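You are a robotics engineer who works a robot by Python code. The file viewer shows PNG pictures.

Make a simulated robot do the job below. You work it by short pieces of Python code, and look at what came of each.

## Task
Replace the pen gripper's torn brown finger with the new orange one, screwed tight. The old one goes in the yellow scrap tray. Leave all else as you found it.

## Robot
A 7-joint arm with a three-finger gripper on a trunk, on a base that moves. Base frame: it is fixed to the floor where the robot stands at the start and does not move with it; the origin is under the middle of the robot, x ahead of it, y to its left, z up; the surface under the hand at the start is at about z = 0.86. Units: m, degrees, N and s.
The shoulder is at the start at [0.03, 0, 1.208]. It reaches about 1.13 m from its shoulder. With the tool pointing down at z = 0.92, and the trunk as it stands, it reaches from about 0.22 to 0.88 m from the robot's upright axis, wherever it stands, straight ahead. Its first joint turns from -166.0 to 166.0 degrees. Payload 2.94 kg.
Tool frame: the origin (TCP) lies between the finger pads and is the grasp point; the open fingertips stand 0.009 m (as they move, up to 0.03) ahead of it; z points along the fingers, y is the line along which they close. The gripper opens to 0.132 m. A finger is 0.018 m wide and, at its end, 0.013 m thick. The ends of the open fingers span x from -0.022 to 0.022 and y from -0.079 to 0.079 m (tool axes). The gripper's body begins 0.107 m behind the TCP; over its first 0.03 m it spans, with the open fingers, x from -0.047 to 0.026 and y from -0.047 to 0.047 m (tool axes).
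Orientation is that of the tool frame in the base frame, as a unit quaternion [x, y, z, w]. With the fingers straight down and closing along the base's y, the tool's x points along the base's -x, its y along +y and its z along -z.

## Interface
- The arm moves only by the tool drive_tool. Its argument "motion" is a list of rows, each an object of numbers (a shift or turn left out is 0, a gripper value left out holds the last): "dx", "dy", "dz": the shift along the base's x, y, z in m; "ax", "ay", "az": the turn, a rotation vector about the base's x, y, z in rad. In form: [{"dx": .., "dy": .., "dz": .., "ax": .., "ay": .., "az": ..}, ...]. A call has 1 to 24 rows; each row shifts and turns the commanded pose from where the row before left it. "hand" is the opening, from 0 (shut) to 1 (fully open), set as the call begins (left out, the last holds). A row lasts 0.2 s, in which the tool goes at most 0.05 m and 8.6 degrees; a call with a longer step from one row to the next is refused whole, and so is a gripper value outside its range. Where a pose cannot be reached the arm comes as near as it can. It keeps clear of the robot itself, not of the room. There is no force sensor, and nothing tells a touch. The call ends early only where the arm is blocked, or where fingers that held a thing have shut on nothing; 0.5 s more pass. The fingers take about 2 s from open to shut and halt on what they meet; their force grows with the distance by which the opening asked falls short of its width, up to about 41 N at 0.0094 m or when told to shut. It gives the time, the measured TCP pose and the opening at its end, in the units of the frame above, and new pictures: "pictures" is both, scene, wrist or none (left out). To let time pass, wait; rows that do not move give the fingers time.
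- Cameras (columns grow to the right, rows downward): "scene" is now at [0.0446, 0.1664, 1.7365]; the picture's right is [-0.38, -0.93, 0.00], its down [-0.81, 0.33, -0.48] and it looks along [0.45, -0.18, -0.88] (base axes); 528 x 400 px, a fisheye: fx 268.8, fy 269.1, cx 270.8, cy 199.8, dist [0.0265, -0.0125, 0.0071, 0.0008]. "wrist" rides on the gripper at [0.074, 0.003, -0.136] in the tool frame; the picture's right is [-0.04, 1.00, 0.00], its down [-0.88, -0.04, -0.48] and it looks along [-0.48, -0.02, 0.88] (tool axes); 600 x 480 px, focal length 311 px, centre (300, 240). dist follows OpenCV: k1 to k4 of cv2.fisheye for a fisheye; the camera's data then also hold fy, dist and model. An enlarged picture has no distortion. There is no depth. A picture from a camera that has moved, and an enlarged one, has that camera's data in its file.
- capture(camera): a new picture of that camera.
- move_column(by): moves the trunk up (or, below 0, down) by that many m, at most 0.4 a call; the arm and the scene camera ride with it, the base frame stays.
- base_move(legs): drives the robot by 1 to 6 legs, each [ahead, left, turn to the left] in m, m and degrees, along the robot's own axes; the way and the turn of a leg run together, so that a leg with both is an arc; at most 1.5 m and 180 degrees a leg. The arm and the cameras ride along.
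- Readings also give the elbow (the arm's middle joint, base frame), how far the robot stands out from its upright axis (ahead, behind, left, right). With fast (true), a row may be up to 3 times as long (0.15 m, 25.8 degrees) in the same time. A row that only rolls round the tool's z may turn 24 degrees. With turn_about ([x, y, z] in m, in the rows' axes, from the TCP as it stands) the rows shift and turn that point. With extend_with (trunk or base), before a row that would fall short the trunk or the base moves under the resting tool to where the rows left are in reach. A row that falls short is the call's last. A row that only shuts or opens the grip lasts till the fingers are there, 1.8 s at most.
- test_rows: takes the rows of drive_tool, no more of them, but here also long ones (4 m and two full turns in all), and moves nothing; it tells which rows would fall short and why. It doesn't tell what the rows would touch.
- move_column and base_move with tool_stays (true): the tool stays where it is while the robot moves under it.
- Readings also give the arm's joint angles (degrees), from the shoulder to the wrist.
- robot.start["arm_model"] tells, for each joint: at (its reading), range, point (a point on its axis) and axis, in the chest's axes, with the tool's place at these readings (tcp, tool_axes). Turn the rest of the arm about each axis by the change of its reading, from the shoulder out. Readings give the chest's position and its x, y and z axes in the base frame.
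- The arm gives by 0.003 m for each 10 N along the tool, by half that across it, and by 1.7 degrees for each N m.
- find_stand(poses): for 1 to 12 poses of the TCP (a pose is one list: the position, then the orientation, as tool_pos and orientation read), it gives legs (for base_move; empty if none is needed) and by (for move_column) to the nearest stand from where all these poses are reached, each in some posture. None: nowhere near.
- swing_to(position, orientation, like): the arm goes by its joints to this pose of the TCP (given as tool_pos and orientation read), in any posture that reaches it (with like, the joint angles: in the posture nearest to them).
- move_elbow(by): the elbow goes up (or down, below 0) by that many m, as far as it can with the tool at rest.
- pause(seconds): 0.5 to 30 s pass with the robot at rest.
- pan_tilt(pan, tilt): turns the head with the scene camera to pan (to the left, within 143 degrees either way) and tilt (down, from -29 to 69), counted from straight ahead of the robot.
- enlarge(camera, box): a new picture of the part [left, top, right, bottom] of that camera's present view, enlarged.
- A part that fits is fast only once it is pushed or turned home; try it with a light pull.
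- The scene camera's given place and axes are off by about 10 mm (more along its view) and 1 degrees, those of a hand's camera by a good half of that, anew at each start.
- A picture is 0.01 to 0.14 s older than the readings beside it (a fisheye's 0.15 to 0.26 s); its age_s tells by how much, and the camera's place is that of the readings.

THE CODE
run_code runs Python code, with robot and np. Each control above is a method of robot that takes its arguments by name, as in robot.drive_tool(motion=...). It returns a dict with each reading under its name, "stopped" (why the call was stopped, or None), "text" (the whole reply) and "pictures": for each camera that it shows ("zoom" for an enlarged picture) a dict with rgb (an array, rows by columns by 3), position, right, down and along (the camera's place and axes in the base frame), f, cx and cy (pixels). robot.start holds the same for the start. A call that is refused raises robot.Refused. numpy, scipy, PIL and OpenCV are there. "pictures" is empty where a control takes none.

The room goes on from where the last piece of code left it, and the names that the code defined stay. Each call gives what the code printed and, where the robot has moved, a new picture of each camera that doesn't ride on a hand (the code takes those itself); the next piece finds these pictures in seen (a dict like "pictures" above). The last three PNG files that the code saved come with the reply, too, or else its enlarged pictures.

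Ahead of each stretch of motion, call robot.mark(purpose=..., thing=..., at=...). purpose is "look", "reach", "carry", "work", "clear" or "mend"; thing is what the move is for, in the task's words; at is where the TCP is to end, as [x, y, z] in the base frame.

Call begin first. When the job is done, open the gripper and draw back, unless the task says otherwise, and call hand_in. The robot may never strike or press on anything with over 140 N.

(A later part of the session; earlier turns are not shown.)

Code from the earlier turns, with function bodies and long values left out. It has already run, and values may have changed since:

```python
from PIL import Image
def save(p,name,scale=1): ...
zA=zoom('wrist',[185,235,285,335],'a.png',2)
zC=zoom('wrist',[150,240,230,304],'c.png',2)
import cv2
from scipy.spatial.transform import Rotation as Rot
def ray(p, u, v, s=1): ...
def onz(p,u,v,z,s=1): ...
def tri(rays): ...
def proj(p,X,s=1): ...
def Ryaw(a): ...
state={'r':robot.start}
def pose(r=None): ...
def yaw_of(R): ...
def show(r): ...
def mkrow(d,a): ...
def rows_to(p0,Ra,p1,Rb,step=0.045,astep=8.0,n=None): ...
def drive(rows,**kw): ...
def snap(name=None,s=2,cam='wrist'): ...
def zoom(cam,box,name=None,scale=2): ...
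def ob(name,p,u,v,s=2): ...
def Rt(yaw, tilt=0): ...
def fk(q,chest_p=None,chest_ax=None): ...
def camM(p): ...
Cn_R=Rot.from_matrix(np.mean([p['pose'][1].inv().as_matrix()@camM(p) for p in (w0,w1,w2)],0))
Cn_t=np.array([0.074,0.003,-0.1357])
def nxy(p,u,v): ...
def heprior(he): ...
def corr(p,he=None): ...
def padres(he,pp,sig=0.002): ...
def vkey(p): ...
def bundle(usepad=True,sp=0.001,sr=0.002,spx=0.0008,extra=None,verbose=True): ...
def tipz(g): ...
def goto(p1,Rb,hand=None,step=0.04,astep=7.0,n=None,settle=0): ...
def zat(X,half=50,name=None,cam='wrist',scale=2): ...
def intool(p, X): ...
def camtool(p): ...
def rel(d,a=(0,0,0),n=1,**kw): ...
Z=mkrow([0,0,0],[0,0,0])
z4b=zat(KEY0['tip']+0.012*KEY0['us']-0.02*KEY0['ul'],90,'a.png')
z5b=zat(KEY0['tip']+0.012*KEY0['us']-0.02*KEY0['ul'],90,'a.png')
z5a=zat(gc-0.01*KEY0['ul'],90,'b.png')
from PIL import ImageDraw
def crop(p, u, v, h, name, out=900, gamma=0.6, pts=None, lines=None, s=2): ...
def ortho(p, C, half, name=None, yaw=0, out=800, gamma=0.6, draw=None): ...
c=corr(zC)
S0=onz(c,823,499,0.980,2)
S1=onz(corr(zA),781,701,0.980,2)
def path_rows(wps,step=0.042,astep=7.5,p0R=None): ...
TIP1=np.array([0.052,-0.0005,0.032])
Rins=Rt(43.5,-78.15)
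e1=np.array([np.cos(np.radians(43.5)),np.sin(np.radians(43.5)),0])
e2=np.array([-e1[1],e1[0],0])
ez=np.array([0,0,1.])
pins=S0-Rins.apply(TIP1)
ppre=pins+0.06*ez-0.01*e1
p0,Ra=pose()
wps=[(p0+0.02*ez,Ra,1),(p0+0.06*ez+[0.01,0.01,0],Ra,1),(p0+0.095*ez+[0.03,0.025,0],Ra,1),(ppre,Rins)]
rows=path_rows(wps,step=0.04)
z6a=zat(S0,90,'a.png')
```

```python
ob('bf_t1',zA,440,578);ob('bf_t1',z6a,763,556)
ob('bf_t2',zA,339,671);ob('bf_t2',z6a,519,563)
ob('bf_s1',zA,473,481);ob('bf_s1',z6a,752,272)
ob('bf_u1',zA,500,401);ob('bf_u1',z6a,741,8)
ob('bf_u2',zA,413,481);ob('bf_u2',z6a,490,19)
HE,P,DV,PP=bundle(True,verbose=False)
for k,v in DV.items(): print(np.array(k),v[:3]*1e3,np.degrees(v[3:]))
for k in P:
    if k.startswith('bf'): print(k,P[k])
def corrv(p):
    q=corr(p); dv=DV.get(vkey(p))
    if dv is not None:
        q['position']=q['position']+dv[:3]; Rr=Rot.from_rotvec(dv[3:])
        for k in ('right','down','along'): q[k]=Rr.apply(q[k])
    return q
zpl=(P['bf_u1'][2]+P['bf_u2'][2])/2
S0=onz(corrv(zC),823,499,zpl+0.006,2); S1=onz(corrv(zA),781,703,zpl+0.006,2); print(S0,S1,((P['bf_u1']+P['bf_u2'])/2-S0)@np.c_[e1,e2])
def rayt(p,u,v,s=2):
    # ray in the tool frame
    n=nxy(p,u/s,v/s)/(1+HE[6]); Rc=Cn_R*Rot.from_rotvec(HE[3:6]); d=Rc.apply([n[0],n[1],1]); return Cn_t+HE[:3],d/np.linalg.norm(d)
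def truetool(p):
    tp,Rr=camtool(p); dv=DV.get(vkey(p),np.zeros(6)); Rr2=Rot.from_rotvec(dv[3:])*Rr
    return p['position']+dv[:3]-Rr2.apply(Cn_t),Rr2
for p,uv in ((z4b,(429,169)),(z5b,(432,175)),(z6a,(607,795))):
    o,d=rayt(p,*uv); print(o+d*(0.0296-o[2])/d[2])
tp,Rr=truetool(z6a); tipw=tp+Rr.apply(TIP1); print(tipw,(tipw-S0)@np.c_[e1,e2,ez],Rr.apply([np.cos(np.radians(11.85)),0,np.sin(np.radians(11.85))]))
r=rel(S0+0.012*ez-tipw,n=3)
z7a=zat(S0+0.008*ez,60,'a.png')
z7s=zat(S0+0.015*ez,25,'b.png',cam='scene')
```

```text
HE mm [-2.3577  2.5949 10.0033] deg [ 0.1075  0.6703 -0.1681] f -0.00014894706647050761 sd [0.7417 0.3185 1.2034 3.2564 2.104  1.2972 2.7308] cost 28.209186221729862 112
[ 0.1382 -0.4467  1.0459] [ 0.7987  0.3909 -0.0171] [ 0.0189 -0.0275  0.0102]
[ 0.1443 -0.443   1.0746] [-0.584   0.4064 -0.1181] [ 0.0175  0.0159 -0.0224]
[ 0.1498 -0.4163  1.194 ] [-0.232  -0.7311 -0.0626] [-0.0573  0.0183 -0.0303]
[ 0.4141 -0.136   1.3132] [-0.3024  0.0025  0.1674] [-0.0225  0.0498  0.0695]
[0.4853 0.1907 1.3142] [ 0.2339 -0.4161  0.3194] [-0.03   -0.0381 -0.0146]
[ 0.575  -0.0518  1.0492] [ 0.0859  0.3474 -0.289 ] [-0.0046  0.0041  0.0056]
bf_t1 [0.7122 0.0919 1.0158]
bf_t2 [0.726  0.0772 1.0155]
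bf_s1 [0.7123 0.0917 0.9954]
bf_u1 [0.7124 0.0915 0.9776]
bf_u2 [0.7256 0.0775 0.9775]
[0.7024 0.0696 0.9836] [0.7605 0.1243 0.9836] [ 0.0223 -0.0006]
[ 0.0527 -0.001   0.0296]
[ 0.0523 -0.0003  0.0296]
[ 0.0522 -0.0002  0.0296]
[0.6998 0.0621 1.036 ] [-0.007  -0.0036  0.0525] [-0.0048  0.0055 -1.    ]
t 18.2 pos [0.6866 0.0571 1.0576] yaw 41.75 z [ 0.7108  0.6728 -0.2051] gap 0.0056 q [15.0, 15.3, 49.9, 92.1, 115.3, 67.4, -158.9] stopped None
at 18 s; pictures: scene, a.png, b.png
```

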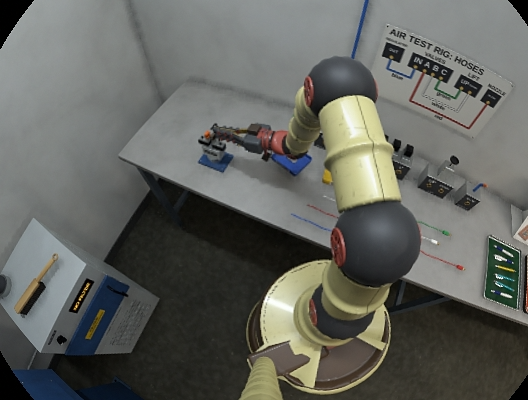

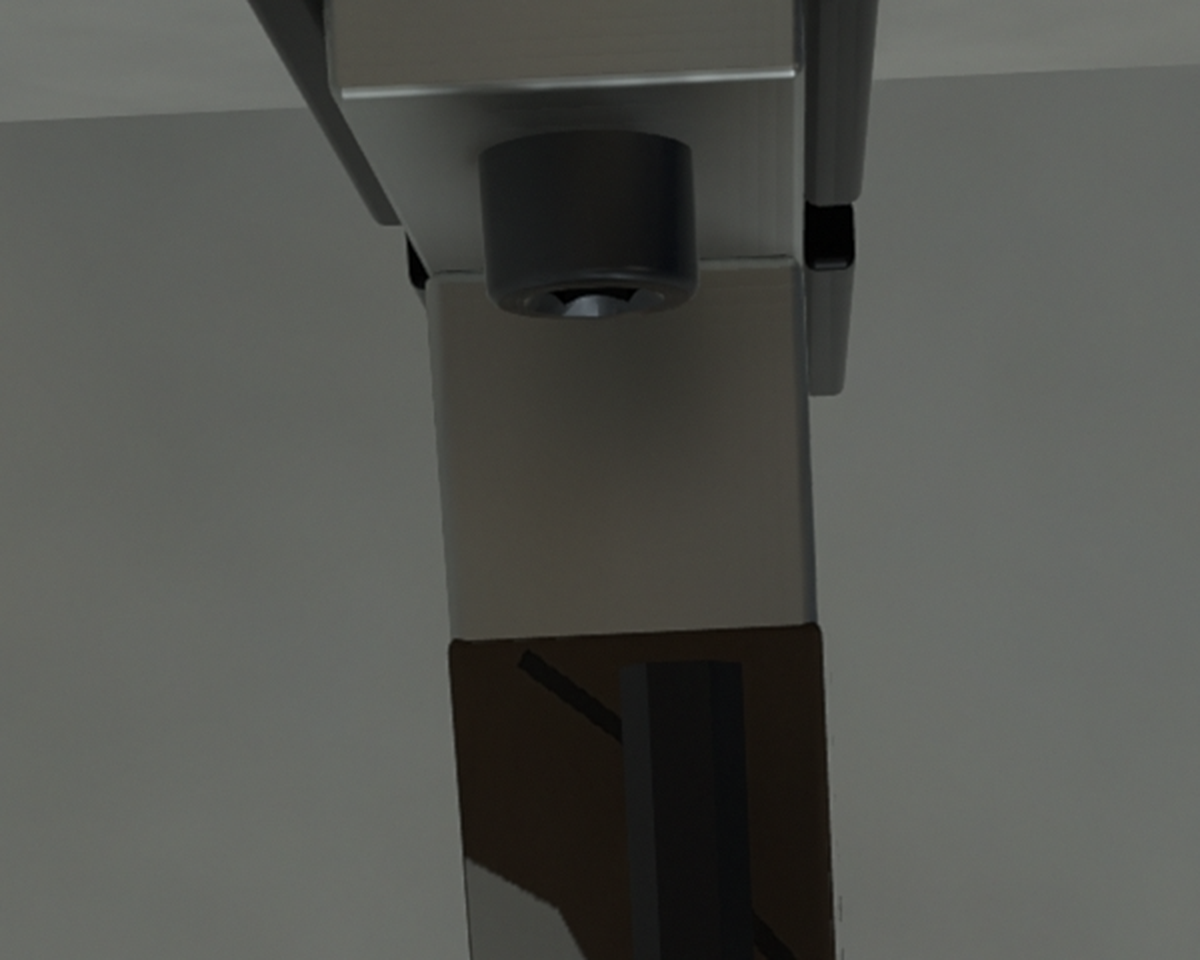

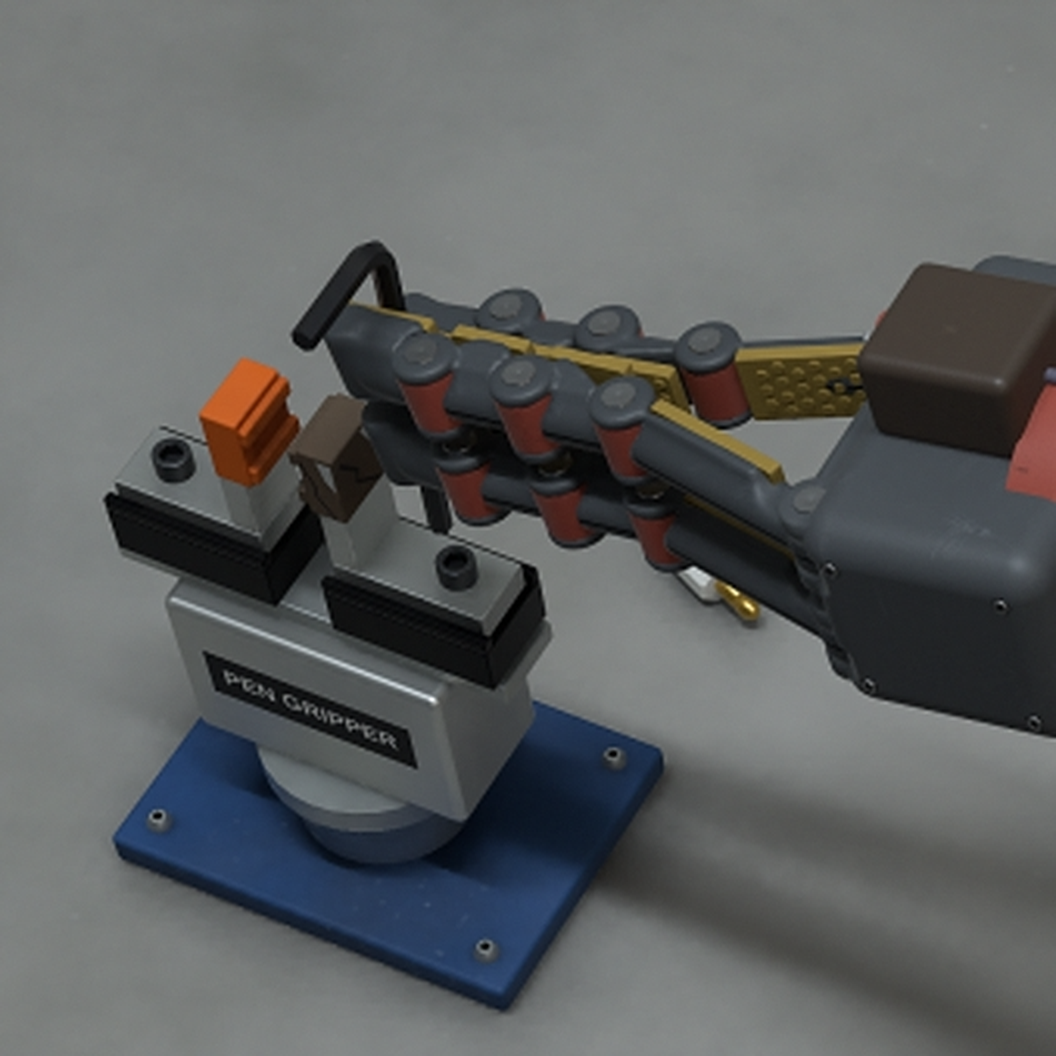

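```python
ob('bf_s1',z7a,820,624);ob('bf_u1',z7a,799,257);ob('bf_u2',z7a,427,274)
ob('bf_c1',zC,799,308);ob('bf_c1',z7a,798,73)
ob('bf_c2',zC,657,443);ob('bf_c2',z7a,341,94)
ob('S0',zC,823,499);ob('S0',z7a,593,295)
ob('bf_s2',z6a,502,284);ob('bf_s2',z7a,449,642)
ob('bf_w',z6a,575,474);ob('bf_w',z7a,558,909)
HE,P,DV,PP=bundle(True,verbose=False)
for k,v in DV.items(): print(np.array(k),v[:3]*1e3,np.degrees(v[3:]))
E=np.c_[e1,e2,ez]
S0=P['S0']
for k in P:
    if k.startswith('bf'): print(k,P[k],(P[k]-S0)@E*1e3)
TIP1=np.array([0.0517,-0.0003,0.032])
tp,Rr=truetool(z7a); tipw=tp+Rr.apply(TIP1); print(S0,tipw,(tipw-S0)@E*1e3)
print(truetool(z7a)[0]-truetool(z6a)[0])
def scene_shift(p,X,uv,s=2):
    # shift the scene camera sideways so that X falls on uv
    q=dict(p); o,d=ray(p,*uv,s); Y=o+d*((X-o)@d); q['position']=p['position']+(X-Y); return q
sc=scene_shift(z7s,S0,(455.5,561))
def hexpts(C,ang,r=0.00289,ax=None): return [np.array(C)+r*np.array([np.cos(np.radians(ang+60*i)),np.sin(np.radians(ang+60*i)),0]) for i in range(7)]
def circ(C,r,n=24): return [np.array(C)+r*np.array([np.cos(2*np.pi*i/n),np.sin(2*np.pi*i/n),0]) for i in range(n+1)]
PJ=lambda p,L:[proj(p,x,2) for x in L]
crop(z7s,445,540,60,'a.png',lines=[(PJ(sc,hexpts(tipw,13.5)),'red'),(PJ(sc,circ(S0,0.0049)),'lime'),(PJ(sc,[S0,S0+0.03*ez]),'lime'),(PJ(sc,[P['bf_u1'],P['bf_c1'],P['bf_c2'],P['bf_u2']]),'cyan')])
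```

```text
HE mm [-2.4203  2.6462 10.2691] deg [ 0.0967  0.6479 -0.1616] f -0.00011516067103428336 sd [0.6954 0.2991 1.1552 3.0894 1.9996 1.281  2.702 ] cost 32.041304916827 123
[ 0.1382 -0.4467  1.0459] [0.8086 0.3847 0.0077] [ 0.0188 -0.028   0.0102]
[ 0.1443 -0.443   1.0746] [-0.5845  0.3985 -0.1001] [ 0.0174  0.0158 -0.0227]
[ 0.1498 -0.4163  1.194 ] [-0.261  -0.7339 -0.0677] [-0.0571  0.0202 -0.0313]
[ 0.4141 -0.136   1.3132] [-0.3004  0.0231  0.1436] [-0.0183  0.0469  0.071 ]
[0.4853 0.1907 1.3142] [ 0.1427 -0.567   0.3212] [-0.0462 -0.033  -0.019 ]
[ 0.575  -0.0518  1.0492] [-0.5489  0.2251  0.1556] [-0.0072 -0.0107  0.0211]
[ 0.5753 -0.0419  1.0131] [ 0.7434  0.2696 -0.4602] [ 0.0089  0.0204 -0.0172]
bf_t1 [0.7116 0.0918 1.0164] [22.3066  9.9384 32.7722]
bf_t2 [0.7253 0.0772 1.0161] [ 22.1953 -10.1455  32.467 ]
bf_s1 [0.7116 0.0916 0.996 ] [22.1979  9.7859 12.4211]
bf_u1 [0.7117 0.0914 0.9782] [22.1461  9.5364 -5.4002]
bf_u2 [0.725  0.0773 0.9781] [22.0543 -9.7869 -5.4907]
bf_c1 [0.6872 0.0685 0.9777] [-11.4141   9.7544  -5.8895]
bf_c2 [0.6999 0.0542 0.9778] [-12.0031  -9.3126  -5.8136]
bf_s2 [0.7248 0.0768 0.9961] [ 21.5779 -10.0705  12.5212]
bf_w [0.7206 0.0797 1.0101] [20.5139 -5.0771 26.4719]
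[0.7022 0.0693 0.9836] [0.7007 0.072  0.9997] [ 0.8103  3.0415 16.0505]
[ 0.0018  0.0099 -0.0371]
at 18 s; pictures: a.png
```

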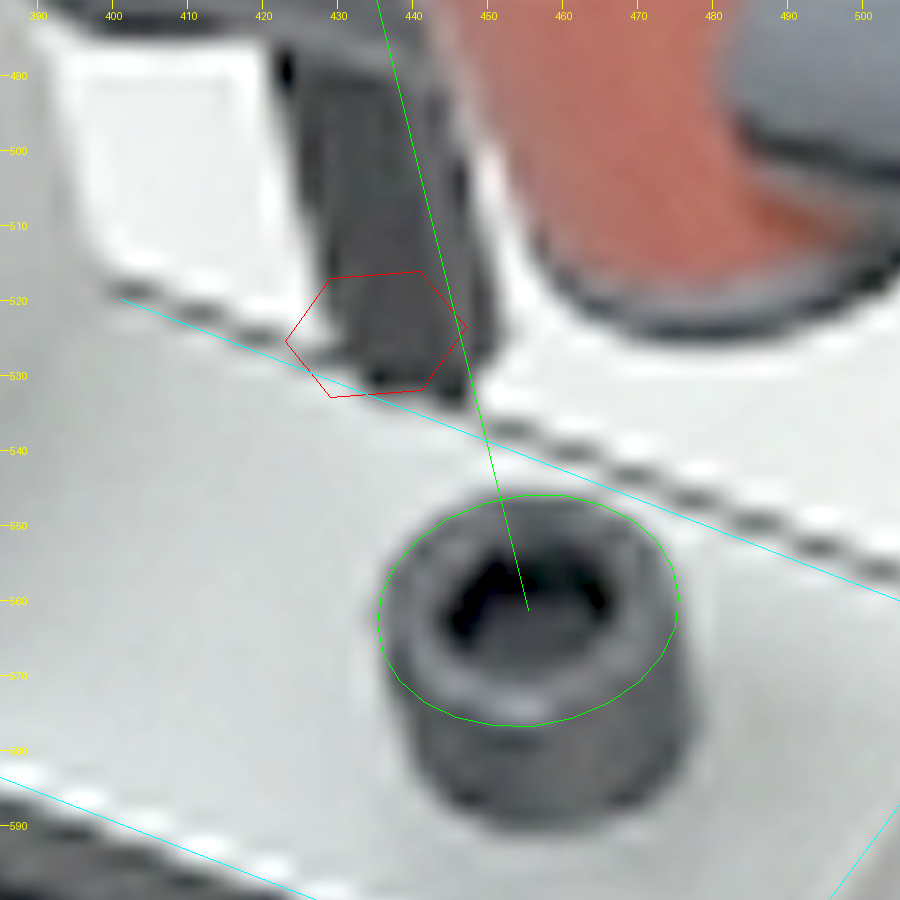

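```python
def offset(zw,s_w,t_w,zs,s_s,t_s,S=None):
    S=S0 if S is None else S
    a=scene_shift(corr(zw),S,s_w); b=scene_shift(zs,S,s_s)
    X,e=tri([ray(a,*t_w,2)]*10+[ray(b,*t_s,2)]); print('tip-socket (e1,e2,z) mm',(X-S)@E*1e3,'miss',e[-1]); return X-S
d=offset(z7a,(593,295),(681.5,668),z7s,(455.5,561),(440,524.5))
r=rel(-d+0.004*ez,n=3)
z8a=zat(S0+0.004*ez,50,'a.png')
z8s=zat(S0+0.015*ez,25,None,cam='scene')
u=proj(z8s,S0,2)-proj(z7s,S0,2)+[455.5,561]
crop(z8s,u[0]-5,u[1]-15,60,'b.png'); print(camtool(z8a)[0]-camtool(z7a)[0],-d+0.004*ez)
```

```text
tip-socket (e1,e2,z) mm [-0.547   3.1646 16.3124] miss 0.0003
t 19.1 pos [0.6897 0.0571 1.0443] yaw 41.41 z [ 0.7099  0.6739 -0.2045] gap 0.0056 q [15.0, 16.9, 50.4, 90.8, 115.6, 67.8, -159.6] stopped None
[ 0.0043 -0.0015 -0.0132] [ 0.0026 -0.0019 -0.0123]
at 19 s; pictures: scene, a.png, b.png
```

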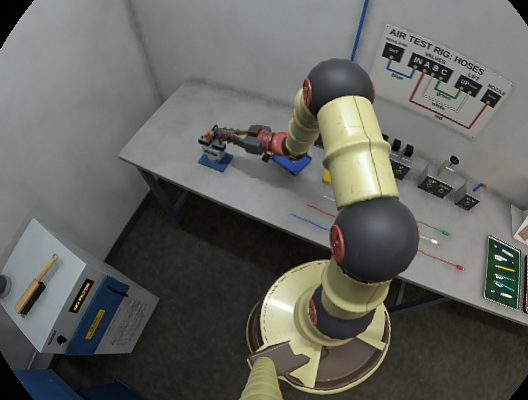

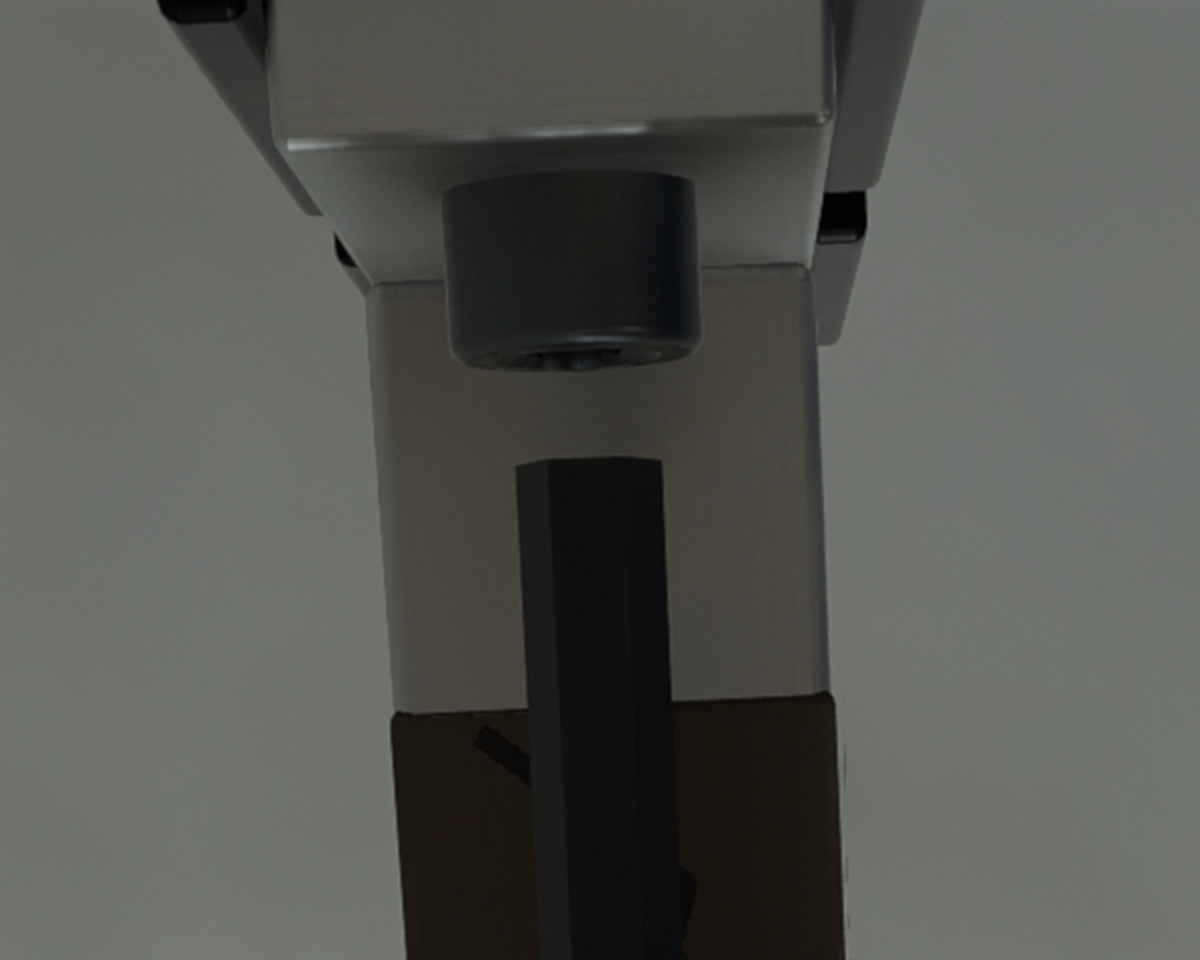

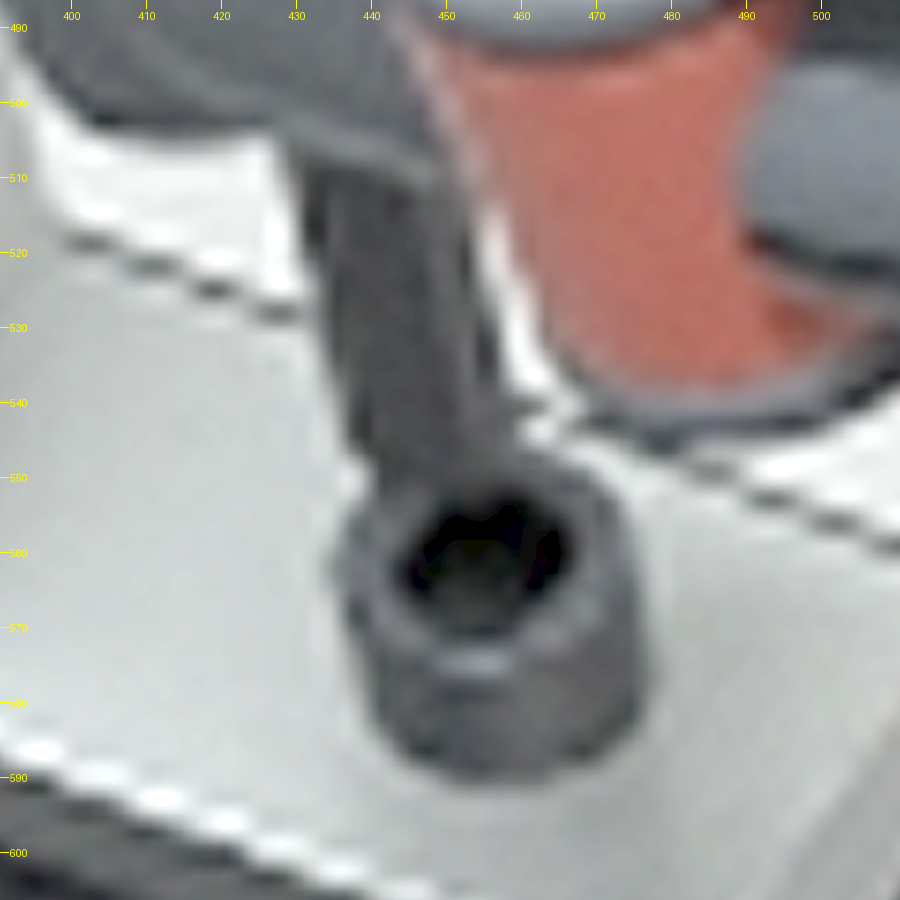

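```python
d=offset(z8a,(577,353),(589,463),z8s,(454.7,561),(447.5,543.5))
ob('bf_s1',z8a,832,692);ob('bf_u1',z8a,811,266);ob('bf_u2',z8a,368,286);ob('bf_c1',z8a,829,120);ob('bf_c2',z8a,286,146);ob('S0',z8a,577,353);ob('bf_s2',z8a,391,714)
HE,P,DV,PP=bundle(True,verbose=False); S0=P['S0']
tp,Rr=truetool(z8a); print((tp+Rr.apply(TIP1)-S0)@E*1e3, (truetool(z8a)[0]-truetool(z7a)[0])@E*1e3)
```

```text
tip-socket (e1,e2,z) mm [1.6244 0.0773 3.9391] miss 0.0012
HE mm [-2.4244  2.6531 10.2719] deg [ 0.0991  0.6451 -0.1624] f -0.00018208266860205146 sd [0.6845 0.2955 1.1396 3.0462 1.9792 1.2748 2.6941] cost 33.80292609496799 137
[2.6891 0.1055 3.8582] [  1.9699  -2.9568 -12.2105]
at 19 s; pictures: none, as the robot has not moved
```

```python
def look(tag,hz=0.004):
    a=zat(S0+hz*ez,50,'a.png'); s=zoom('scene',SBOX); crop(s,450,546,60,'b.png'); return a,s
p=snap(None,cam='scene'); u=proj(p,S0+0.015*ez); SBOX=[round(u[0])-25,round(u[1])-25,round(u[0])+25,round(u[1])+25]
r=rel(-0.0014*e1-0.0001*e2-0.0024*ez,n=2)
z9a,z9s=look(9)
```

```text
t 19.8 pos [0.689  0.0557 1.0431] yaw 41.08 z [ 0.709   0.6751 -0.2039] gap 0.0056 q [15.1, 17.1, 50.4, 90.6, 115.5, 67.8, -159.6] stopped None
at 20 s; pictures: scene, a.png, b.png
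```

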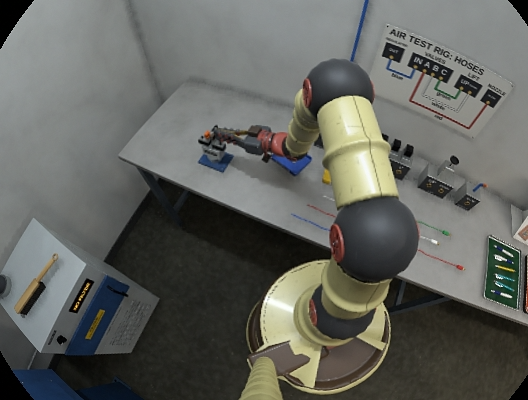

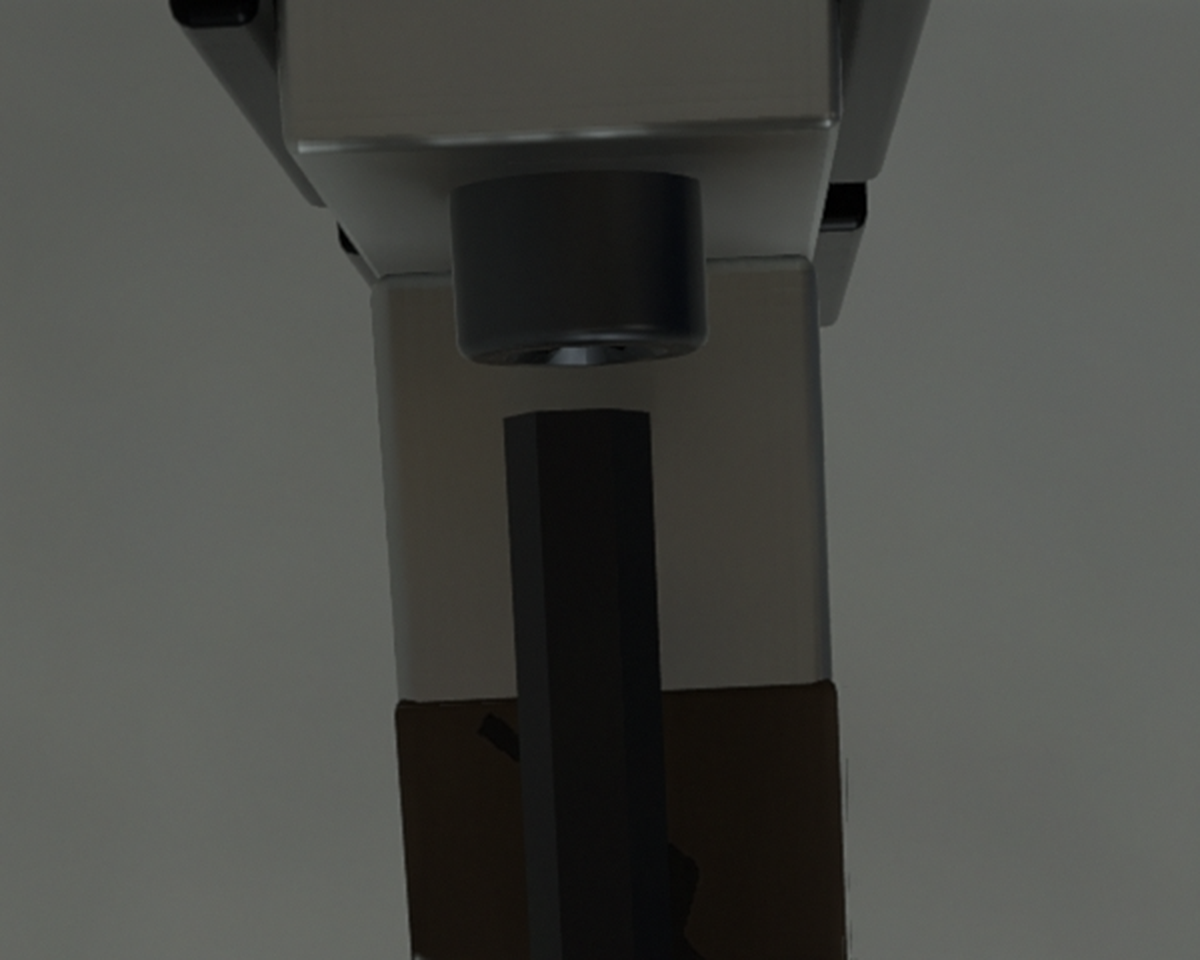

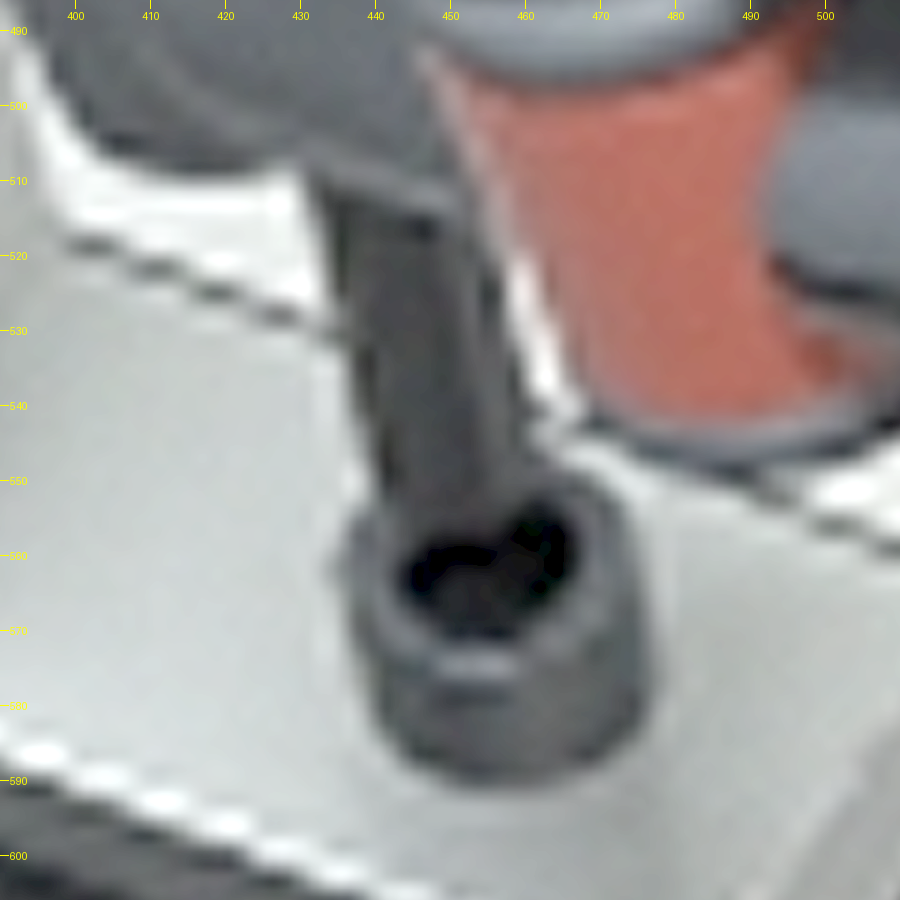

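```python
d=offset(z9a,(583,351),(577,414),z9s,(454.7,561),(451.2,549.5))
robot.mark(purpose='work',thing='hex key into the screw socket',at=(pose()[0]-0.006*ez).tolist())
r=rel(-0.0007*e1+0.0003*e2-0.0042*ez,n=3)
z10a,z10s=look(10)
```

```text
tip-socket (e1,e2,z) mm [ 1.0448 -0.4565  2.2357] miss 0.0007
t 20.6 pos [0.6893 0.0541 1.0402] yaw 41.24 z [ 0.7132  0.6727 -0.1971] gap 0.0056 q [15.3, 17.6, 50.7, 90.3, 115.6, 68.5, -160.2] stopped None
at 21 s; pictures: scene, a.png, b.png
```

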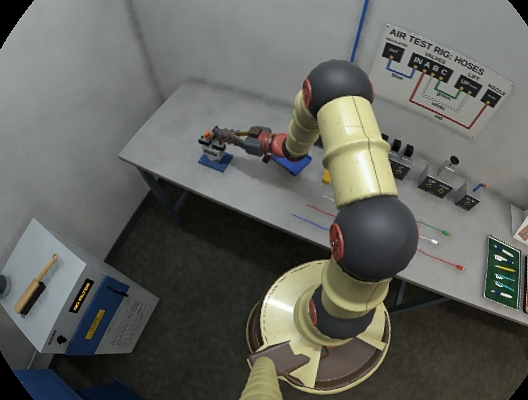

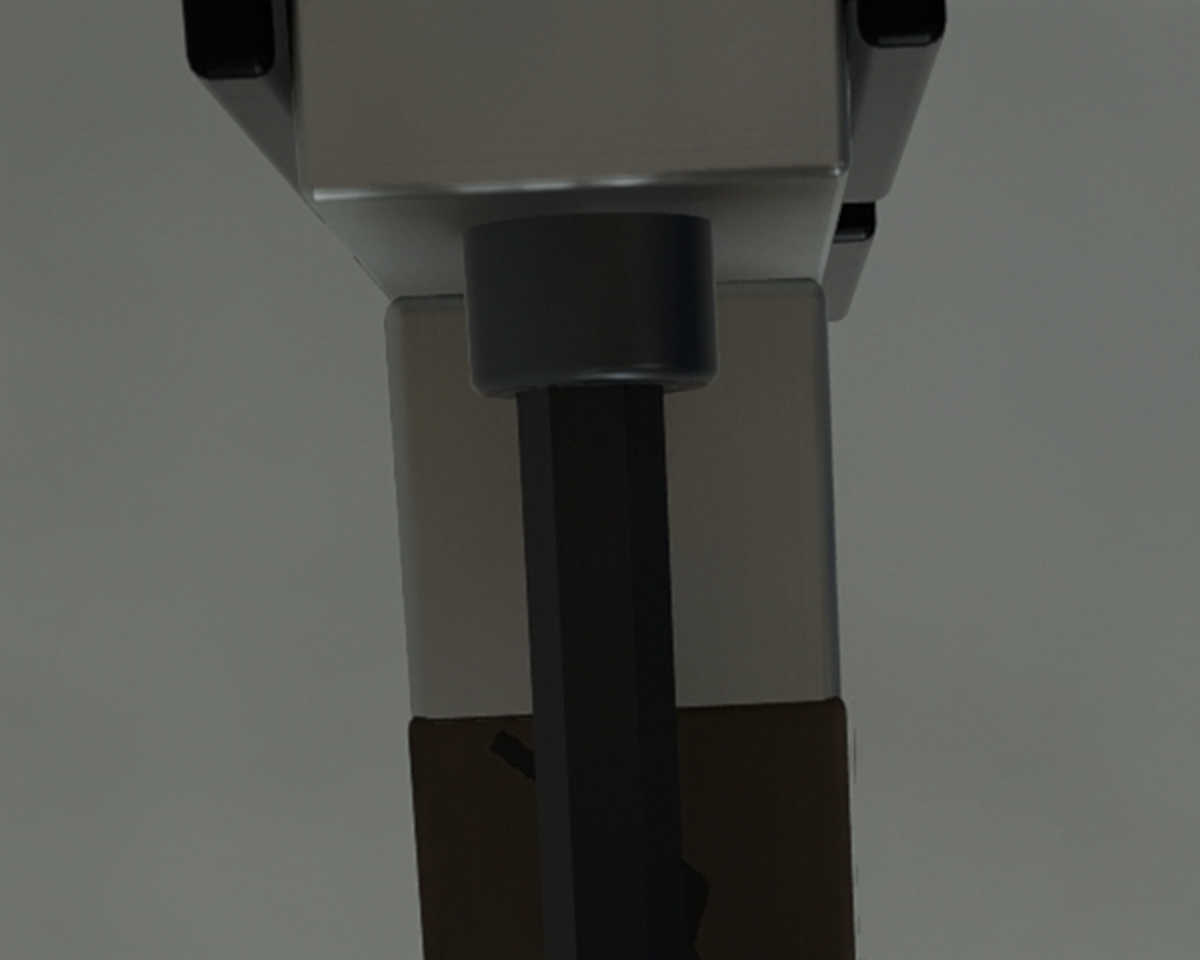

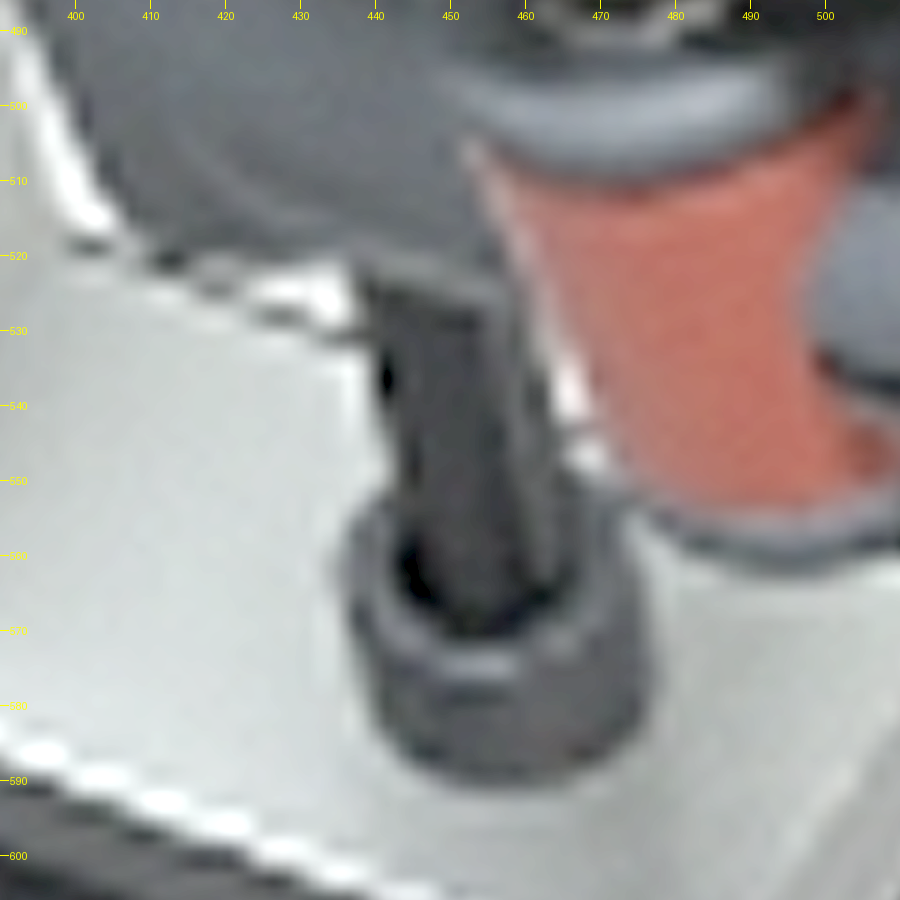

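```python
def same(pa,uv,pb,s=2):
    n=nxy(pa,uv[0]/s,uv[1]/s); return (n*pb['f']+[pb['cx'],pb['cy']])*s
print(same(z9a,(577,414),z10a), same(z8a,(589,463),z10a))
z10w=zoom('wrist',[170,90,410,282],'a.png')
print(same(z5a,(603,275),z10w))
```

```text
[589. 366.] [589. 367.]
[602.2954 641.2395]
at 21 s; pictures: a.png
```

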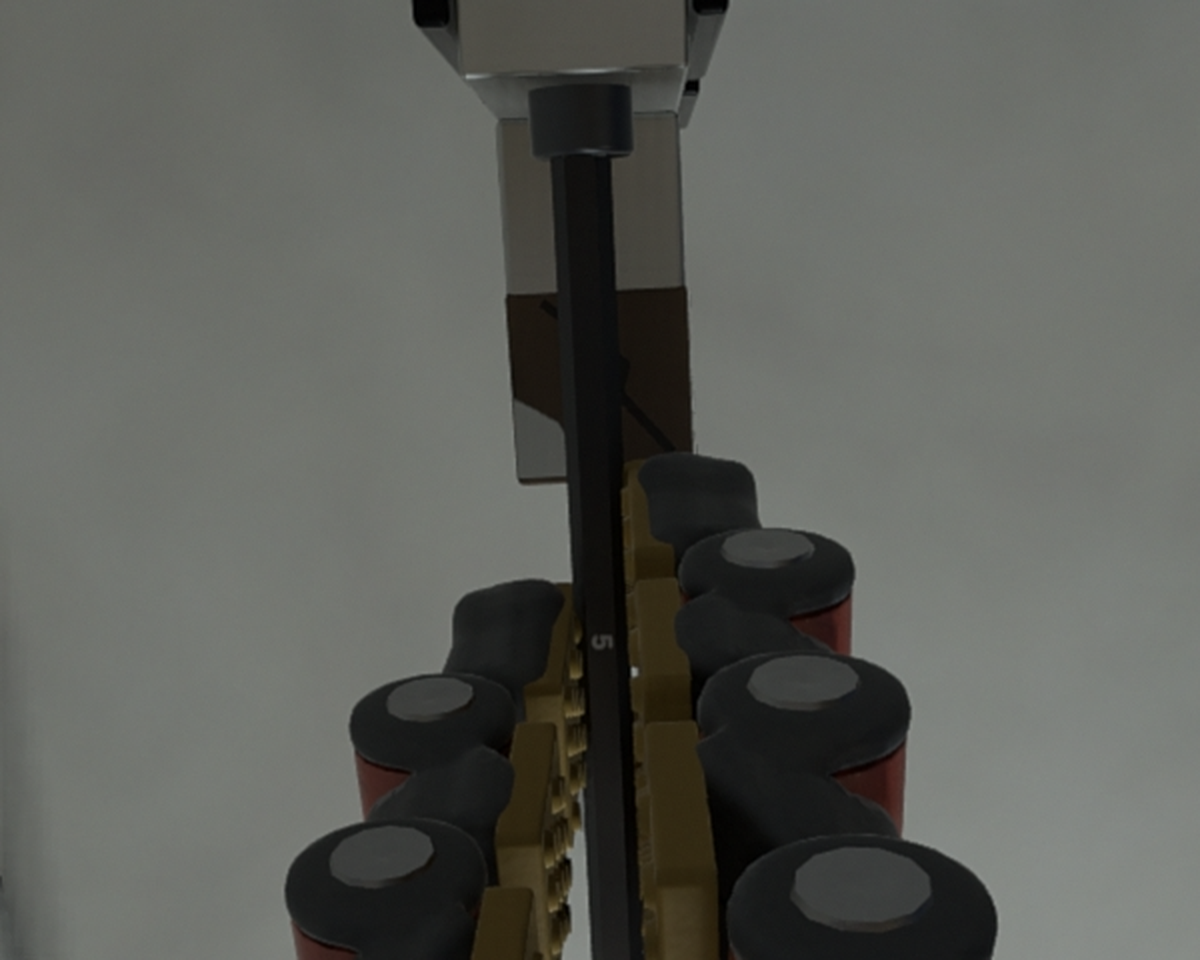

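```python
r=drive([mkrow(0.0006*e1+0.0001*e2,[0,0,0]),Z,mkrow(-0.001*ez,[0,0,0]),mkrow(-0.001*ez,[0,0,0])])
z11a,z11s=look(11); print(same(z9a,(577,414),z11a))
```

```text
t 21.6 pos [0.6895 0.0562 1.0369] yaw 41.64 z [ 0.708   0.6764 -0.2032] gap 0.0056 q [15.1, 17.7, 50.8, 90.1, 115.6, 68.2, -160.3] stopped None
[565. 270.]
at 22 s; pictures: scene, a.png, b.png
```

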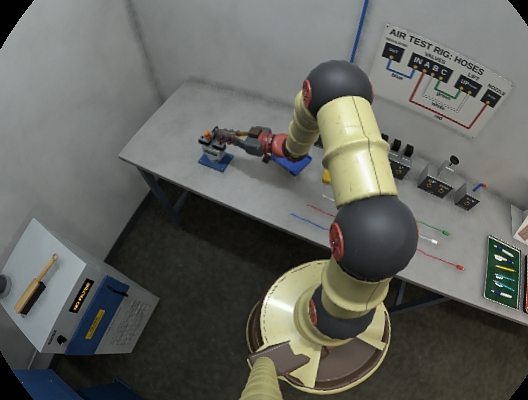

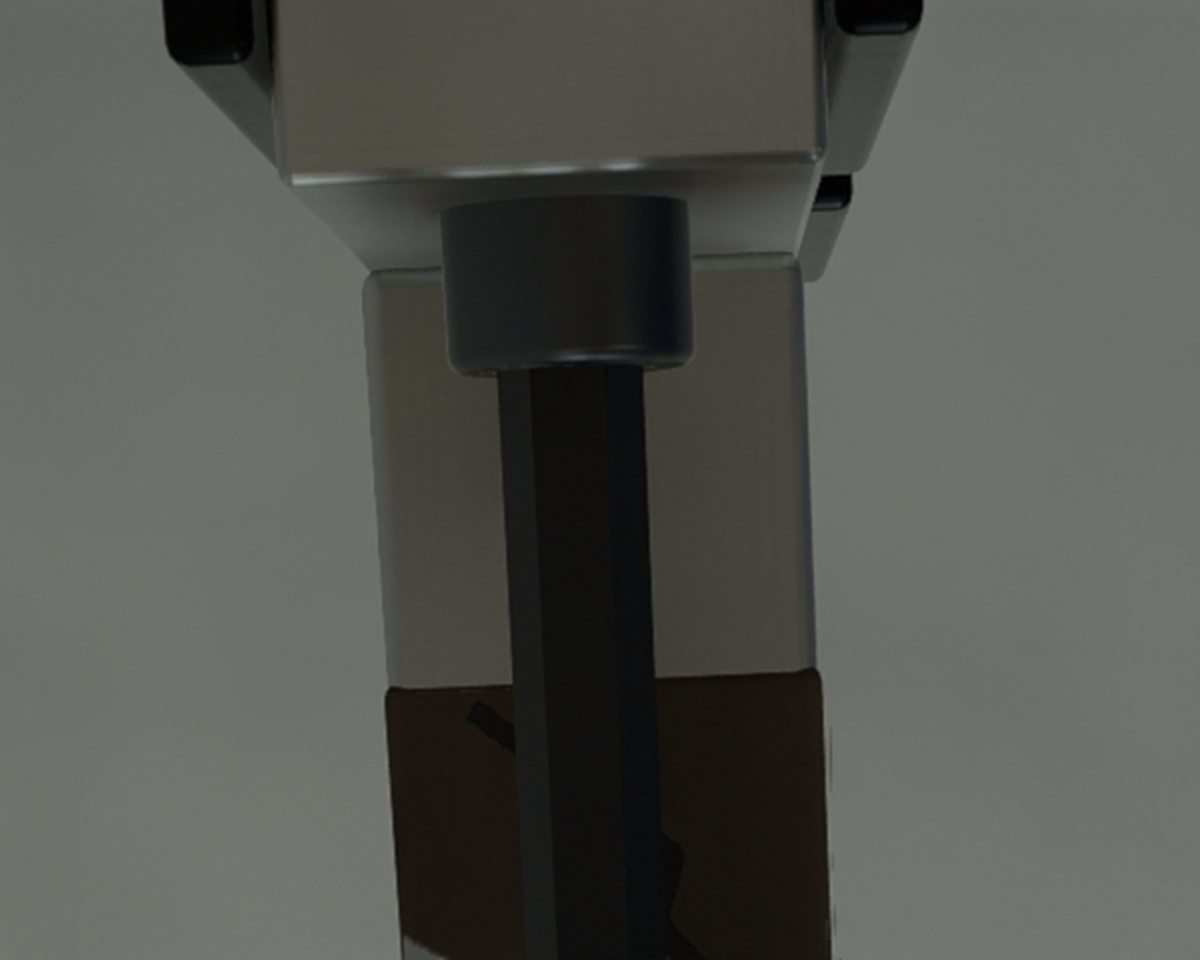

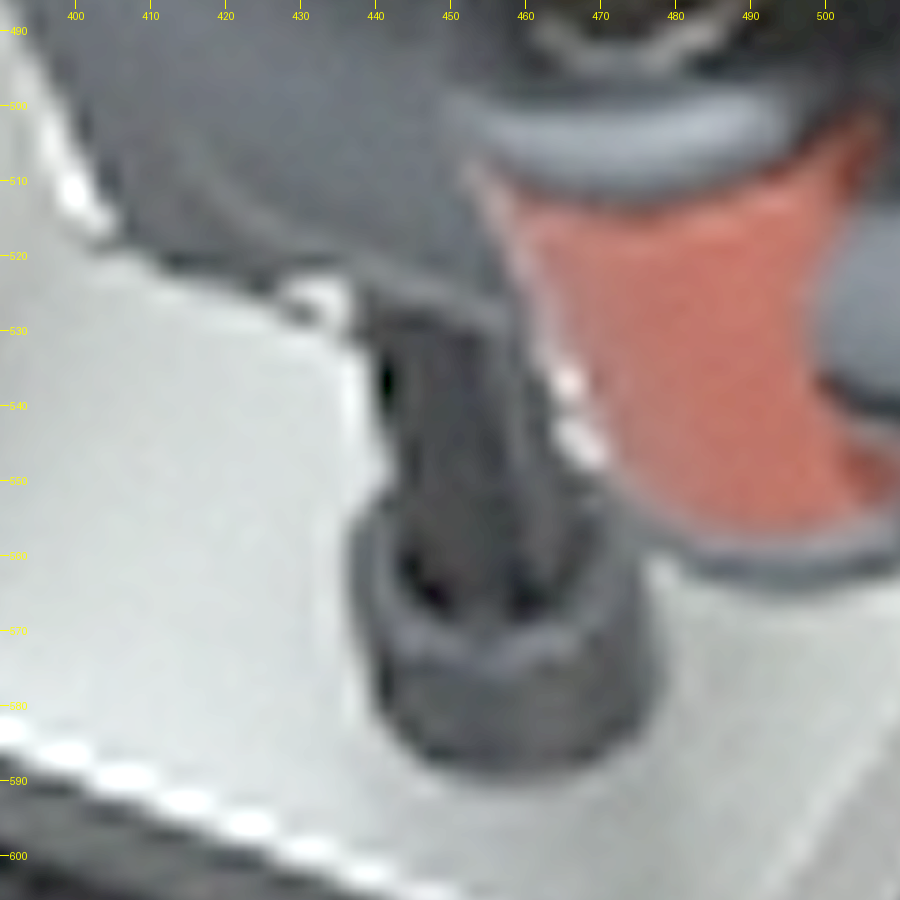

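```python
z11w=zoom('wrist',[170,90,410,282],'c.png')
ob('bf_s1',z11a,820,669);ob('bf_u1',z11a,799,255);ob('bf_u2',z11a,364,275);ob('bf_c1',z11a,820,159);ob('bf_c2',z11a,290,181);ob('S0',z11a,571,365);ob('bf_s2',z11a,386,689)
SIDE=dict(pose=pose(),q=state['r']['joint angles'])
robot.mark(purpose='clear',thing='hex key standing in the socket',at=(pose()[0]-0.03*e1).tolist())
r=drive([Z],hand=0.15)
z12w=zoom('wrist',[150,90,450,330],'a.png')
z12s=zoom('scene',SBOX,'b.png')
```

```text
t 22.4 pos [0.6881 0.0554 1.0364] yaw 41.82 z [ 0.709   0.6747 -0.205 ] gap 0.0202 q [15.2, 18.3, 49.8, 90.9, 115.6, 68.3, -160.6] stopped None
at 22 s; pictures: scene, c.png, a.png, b.png
```

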